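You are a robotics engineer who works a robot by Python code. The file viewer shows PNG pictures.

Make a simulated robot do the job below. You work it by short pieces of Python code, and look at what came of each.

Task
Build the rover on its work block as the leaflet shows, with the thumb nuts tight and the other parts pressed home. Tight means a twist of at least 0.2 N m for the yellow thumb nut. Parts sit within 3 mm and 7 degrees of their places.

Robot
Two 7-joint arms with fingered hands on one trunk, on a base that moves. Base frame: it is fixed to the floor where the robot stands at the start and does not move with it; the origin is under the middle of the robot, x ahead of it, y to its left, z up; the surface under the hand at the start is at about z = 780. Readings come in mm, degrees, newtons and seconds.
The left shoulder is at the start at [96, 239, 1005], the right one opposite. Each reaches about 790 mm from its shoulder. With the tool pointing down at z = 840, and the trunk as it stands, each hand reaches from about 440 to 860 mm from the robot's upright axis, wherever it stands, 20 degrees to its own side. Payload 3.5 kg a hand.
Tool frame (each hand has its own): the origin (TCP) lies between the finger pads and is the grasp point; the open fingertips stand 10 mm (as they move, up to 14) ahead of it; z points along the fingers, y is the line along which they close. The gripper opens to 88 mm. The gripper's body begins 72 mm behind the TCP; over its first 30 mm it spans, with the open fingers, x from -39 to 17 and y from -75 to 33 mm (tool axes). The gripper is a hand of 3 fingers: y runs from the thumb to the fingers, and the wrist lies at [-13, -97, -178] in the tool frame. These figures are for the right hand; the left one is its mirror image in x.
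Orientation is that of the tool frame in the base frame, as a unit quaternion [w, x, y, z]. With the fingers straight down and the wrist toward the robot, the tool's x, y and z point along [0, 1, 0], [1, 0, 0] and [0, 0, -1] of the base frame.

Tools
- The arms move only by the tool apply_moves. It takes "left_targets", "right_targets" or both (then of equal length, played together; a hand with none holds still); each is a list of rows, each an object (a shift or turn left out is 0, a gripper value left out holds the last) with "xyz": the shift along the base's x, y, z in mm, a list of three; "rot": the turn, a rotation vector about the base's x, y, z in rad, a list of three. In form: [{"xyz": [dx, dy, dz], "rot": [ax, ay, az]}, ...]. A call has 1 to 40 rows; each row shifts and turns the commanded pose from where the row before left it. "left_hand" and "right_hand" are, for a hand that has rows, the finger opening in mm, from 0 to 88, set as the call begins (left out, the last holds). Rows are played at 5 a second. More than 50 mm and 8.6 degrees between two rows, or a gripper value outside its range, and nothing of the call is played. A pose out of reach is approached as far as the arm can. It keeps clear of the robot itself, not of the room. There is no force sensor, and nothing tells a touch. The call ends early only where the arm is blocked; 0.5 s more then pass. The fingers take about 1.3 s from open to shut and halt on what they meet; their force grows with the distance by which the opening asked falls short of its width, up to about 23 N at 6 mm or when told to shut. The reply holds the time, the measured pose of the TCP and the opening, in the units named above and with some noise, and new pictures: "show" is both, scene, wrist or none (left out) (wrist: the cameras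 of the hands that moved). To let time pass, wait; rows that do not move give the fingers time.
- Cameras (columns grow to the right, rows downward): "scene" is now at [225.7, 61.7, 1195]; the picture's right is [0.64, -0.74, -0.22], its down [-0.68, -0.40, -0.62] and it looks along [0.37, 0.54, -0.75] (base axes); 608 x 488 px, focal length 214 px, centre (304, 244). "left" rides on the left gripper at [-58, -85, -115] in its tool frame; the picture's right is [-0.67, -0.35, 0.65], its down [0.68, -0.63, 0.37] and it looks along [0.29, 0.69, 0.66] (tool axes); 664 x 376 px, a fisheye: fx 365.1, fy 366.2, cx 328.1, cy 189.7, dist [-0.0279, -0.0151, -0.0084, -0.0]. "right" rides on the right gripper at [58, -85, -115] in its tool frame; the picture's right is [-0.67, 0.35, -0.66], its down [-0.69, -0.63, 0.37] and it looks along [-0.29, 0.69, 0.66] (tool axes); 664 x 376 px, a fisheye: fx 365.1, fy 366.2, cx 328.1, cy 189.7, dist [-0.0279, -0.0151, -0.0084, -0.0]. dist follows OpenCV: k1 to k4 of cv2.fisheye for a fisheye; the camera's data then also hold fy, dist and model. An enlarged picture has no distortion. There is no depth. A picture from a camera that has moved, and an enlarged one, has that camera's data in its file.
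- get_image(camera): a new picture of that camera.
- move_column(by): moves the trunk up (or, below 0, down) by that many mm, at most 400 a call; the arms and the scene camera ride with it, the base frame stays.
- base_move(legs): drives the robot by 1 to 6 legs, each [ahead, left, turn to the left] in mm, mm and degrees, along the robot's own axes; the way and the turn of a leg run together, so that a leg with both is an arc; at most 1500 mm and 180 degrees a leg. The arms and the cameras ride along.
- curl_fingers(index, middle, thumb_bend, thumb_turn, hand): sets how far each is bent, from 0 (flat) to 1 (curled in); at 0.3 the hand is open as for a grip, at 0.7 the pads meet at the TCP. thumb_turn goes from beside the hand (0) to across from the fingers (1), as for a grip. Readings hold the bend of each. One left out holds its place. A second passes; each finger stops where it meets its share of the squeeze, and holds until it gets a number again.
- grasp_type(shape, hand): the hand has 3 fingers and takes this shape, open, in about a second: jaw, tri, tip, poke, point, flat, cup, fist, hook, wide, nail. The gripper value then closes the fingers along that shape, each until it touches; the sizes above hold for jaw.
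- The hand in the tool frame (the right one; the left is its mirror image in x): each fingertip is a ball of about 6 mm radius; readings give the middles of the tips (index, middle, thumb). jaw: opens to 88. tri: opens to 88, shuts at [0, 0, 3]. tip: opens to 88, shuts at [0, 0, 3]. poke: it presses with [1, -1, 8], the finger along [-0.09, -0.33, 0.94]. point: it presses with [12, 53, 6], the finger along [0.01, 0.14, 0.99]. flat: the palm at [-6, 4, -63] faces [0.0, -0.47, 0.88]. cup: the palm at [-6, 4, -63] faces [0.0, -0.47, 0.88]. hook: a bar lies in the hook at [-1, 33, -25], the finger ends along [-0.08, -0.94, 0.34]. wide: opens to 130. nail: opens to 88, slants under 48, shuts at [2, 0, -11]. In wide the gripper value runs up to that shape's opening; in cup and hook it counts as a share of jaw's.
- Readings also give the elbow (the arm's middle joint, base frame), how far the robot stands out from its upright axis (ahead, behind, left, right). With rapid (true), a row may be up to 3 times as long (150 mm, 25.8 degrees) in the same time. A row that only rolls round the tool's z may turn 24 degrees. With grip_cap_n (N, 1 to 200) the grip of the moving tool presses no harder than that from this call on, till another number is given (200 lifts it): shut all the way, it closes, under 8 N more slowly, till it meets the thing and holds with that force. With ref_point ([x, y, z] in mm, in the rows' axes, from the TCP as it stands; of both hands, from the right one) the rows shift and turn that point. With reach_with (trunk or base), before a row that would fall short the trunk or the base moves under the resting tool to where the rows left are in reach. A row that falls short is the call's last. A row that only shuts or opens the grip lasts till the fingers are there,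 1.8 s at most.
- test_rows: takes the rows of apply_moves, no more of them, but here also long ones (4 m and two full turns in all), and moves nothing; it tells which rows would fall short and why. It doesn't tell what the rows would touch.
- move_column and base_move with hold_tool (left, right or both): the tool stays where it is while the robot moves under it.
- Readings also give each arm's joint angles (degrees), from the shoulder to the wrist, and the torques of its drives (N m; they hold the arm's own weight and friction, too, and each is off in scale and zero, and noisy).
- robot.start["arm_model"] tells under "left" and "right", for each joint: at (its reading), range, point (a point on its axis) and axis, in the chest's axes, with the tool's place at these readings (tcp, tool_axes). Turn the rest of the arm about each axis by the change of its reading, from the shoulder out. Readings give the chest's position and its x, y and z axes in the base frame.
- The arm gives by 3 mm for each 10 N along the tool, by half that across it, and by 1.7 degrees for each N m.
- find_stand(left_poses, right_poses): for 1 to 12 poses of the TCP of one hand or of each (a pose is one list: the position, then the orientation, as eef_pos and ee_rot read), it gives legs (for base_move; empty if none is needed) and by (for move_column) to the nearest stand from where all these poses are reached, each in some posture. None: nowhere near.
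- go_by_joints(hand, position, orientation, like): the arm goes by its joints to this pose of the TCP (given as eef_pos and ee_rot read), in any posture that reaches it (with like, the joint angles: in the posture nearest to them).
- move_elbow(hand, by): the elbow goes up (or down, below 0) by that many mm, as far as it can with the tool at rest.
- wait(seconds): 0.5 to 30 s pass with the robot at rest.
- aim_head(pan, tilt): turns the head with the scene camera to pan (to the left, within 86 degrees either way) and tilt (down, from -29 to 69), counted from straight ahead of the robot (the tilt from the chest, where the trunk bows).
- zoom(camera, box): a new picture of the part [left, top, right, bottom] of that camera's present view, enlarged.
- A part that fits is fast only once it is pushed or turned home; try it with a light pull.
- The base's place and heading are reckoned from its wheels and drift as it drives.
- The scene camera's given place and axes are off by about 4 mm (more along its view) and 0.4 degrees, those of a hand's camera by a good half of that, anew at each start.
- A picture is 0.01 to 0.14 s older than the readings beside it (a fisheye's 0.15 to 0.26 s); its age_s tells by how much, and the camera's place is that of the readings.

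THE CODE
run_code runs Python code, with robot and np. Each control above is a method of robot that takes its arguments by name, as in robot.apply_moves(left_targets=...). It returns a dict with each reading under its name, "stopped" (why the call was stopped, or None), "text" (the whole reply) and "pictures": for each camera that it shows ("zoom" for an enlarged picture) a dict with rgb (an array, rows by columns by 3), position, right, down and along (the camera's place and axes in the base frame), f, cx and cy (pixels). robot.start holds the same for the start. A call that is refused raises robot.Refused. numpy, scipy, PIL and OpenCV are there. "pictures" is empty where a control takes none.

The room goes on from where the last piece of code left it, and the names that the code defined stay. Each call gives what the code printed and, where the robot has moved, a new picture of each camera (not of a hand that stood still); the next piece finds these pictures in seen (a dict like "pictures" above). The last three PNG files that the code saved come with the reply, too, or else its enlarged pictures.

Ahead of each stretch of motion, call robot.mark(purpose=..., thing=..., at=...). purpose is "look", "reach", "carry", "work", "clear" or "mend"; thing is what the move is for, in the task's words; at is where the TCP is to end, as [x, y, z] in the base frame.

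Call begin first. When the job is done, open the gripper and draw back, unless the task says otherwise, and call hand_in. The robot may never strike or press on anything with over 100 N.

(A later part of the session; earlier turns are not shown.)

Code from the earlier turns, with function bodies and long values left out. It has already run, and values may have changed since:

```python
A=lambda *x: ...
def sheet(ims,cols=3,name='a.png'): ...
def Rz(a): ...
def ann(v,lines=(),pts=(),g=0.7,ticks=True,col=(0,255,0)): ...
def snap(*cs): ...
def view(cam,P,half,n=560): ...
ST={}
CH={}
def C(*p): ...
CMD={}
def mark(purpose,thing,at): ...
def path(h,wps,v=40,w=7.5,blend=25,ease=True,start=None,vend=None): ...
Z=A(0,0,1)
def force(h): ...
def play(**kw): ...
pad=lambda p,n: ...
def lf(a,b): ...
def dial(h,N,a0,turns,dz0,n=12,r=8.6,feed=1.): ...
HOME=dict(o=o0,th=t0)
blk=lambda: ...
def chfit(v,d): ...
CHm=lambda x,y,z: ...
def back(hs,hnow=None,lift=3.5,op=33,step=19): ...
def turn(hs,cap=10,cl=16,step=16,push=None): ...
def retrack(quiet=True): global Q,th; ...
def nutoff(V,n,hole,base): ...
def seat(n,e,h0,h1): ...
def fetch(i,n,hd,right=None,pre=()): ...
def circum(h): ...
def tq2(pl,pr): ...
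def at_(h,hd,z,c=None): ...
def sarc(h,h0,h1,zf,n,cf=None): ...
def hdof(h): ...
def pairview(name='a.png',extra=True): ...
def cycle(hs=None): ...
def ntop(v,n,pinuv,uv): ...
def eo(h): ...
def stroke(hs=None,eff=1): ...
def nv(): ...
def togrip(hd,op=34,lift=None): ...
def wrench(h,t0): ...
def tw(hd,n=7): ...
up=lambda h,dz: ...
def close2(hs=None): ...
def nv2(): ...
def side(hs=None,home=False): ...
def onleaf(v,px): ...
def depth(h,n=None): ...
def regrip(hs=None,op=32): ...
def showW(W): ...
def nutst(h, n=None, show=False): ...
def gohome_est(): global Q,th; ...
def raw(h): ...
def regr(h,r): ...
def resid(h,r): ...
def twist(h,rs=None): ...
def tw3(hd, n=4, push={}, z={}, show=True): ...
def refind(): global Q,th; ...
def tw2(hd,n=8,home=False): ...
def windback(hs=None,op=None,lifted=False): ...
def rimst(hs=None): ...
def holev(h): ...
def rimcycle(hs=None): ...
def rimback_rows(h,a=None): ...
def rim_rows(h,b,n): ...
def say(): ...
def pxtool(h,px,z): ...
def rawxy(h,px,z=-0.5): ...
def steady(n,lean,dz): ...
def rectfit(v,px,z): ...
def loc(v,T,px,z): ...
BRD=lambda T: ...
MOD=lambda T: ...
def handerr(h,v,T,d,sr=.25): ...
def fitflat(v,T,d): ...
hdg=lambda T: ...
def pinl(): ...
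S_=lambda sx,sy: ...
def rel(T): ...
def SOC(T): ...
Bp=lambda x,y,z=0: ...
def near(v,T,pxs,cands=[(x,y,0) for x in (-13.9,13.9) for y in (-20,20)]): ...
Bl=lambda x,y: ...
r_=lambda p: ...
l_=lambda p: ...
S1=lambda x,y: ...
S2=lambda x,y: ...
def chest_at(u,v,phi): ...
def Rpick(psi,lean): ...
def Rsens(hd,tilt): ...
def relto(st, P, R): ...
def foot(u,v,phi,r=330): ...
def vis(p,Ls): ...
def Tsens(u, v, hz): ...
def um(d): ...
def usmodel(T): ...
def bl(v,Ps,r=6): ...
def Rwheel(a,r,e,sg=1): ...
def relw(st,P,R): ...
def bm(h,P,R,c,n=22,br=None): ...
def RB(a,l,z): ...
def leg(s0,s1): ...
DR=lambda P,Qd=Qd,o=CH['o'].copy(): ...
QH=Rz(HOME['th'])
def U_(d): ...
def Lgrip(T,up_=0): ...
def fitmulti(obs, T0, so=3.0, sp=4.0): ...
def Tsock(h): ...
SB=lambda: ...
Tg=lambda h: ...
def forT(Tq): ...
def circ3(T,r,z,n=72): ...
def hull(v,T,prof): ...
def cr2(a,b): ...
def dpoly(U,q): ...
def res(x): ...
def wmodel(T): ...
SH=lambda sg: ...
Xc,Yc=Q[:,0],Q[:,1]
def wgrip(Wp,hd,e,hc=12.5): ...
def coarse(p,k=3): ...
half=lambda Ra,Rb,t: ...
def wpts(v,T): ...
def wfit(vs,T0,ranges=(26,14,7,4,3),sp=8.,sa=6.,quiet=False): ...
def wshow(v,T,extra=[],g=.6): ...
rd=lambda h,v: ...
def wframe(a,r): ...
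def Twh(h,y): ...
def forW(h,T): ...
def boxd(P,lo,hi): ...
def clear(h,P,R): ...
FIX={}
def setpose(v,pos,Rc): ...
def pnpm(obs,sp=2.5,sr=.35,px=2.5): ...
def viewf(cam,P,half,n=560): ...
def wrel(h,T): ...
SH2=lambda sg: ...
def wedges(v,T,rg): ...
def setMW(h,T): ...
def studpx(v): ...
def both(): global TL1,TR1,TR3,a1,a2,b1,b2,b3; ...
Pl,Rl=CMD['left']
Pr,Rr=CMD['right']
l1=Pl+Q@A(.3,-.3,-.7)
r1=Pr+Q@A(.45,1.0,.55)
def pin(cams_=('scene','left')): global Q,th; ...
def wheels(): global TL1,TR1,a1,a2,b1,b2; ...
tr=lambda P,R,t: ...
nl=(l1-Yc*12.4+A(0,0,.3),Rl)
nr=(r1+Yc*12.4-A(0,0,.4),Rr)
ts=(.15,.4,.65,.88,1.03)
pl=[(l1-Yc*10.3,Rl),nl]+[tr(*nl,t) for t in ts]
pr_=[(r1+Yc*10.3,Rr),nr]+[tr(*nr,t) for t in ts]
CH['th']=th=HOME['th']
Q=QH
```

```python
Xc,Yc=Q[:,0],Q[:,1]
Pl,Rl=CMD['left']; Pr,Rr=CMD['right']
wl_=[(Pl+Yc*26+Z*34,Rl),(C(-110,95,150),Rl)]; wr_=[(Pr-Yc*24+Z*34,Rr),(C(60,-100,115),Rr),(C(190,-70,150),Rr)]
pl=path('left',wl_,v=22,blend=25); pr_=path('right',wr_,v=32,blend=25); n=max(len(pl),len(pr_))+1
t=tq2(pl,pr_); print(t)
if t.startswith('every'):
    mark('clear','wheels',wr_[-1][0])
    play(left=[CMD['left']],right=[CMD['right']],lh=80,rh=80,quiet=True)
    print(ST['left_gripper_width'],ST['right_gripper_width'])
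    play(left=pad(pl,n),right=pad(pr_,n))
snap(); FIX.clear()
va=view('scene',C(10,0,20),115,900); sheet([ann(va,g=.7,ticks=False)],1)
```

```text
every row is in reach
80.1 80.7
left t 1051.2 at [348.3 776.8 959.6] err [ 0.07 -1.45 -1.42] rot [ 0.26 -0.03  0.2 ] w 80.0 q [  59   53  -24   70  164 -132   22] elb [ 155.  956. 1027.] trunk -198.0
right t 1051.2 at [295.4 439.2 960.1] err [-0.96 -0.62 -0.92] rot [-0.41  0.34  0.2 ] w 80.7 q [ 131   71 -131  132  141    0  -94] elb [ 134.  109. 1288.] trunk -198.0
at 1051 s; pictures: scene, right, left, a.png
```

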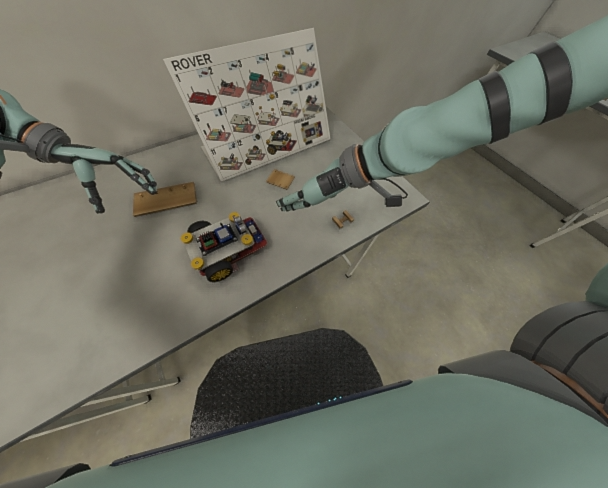

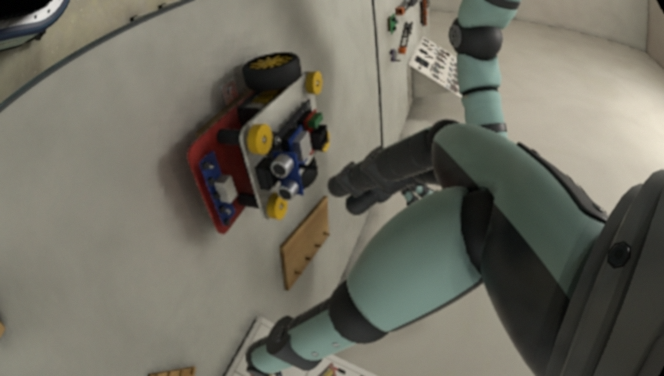

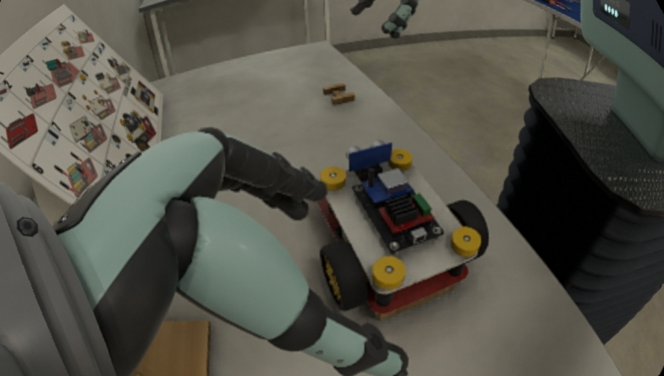

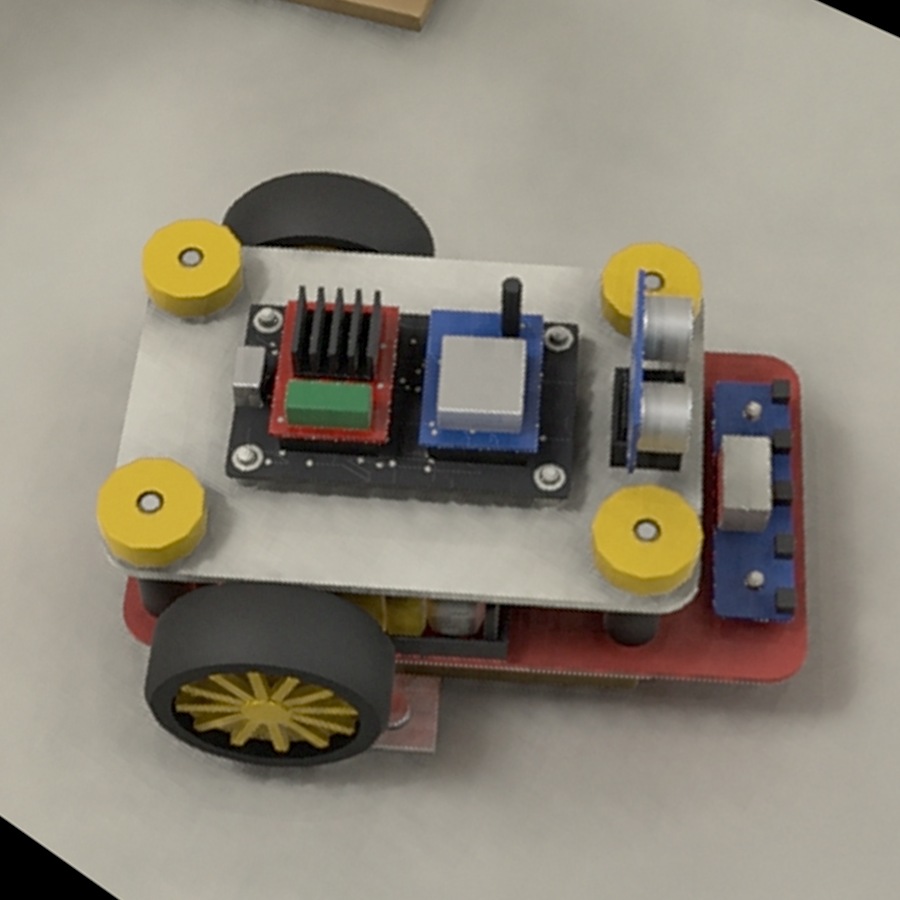

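```python
pin(); wheels()
l1_=view('scene',DR(lf(.6,.83)),55,560); l2_=view('scene',DR(lf(.86,.83)),55,560)
r1_=view('right',C(20,0,20),100,560); r2_=view('left',C(0,0,20),100,560)
sheet([ann(v,g=.8,ticks=False) for v in (l1_,l2_,r1_,r2_)],2)
```

```text
vs home [-0.2 -0.3] -0.17 4.0
pnpm scene [ 0.9   0.54 -1.26 -0.02  0.01  0.  ] [1.7 1.4 0.9]
pnpm left [-1.61 -0.72 -0.71 -0.17 -0.01  0.08] [1.3 0.5 1.1]
wfit [('scene', 47, 63, np.float64(0.51)), ('left', 189, 222, np.float64(0.58))] sd [0.05 0.11 0.12 0.18 0.16]
left inner face centre [-28.53  51.78  11.24] axis tilt (X,Z) deg [0.1 0. ]
wfit [('scene', 166, 222, np.float64(0.74)), ('left', 83, 110, np.float64(0.61))] sd [0.06 0.09 0.09 0.27 0.23]
right inner face centre [-29.32 -52.08  11.06] axis tilt (X,Z) deg [-0.3 -0.2]
at 1051 s; pictures: a.png
```

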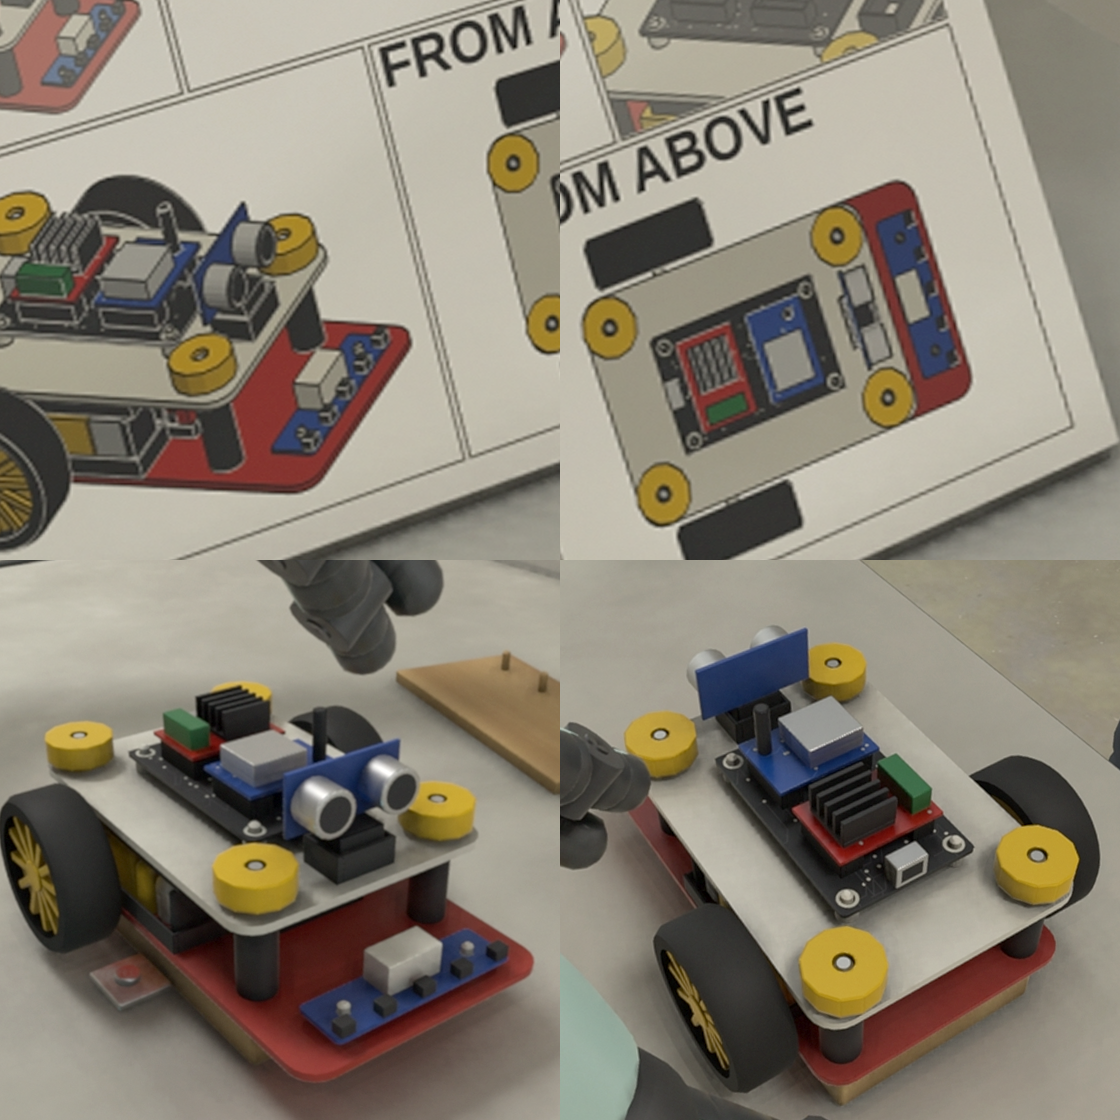

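Request:
hand_in()

```text
Handed in.
```

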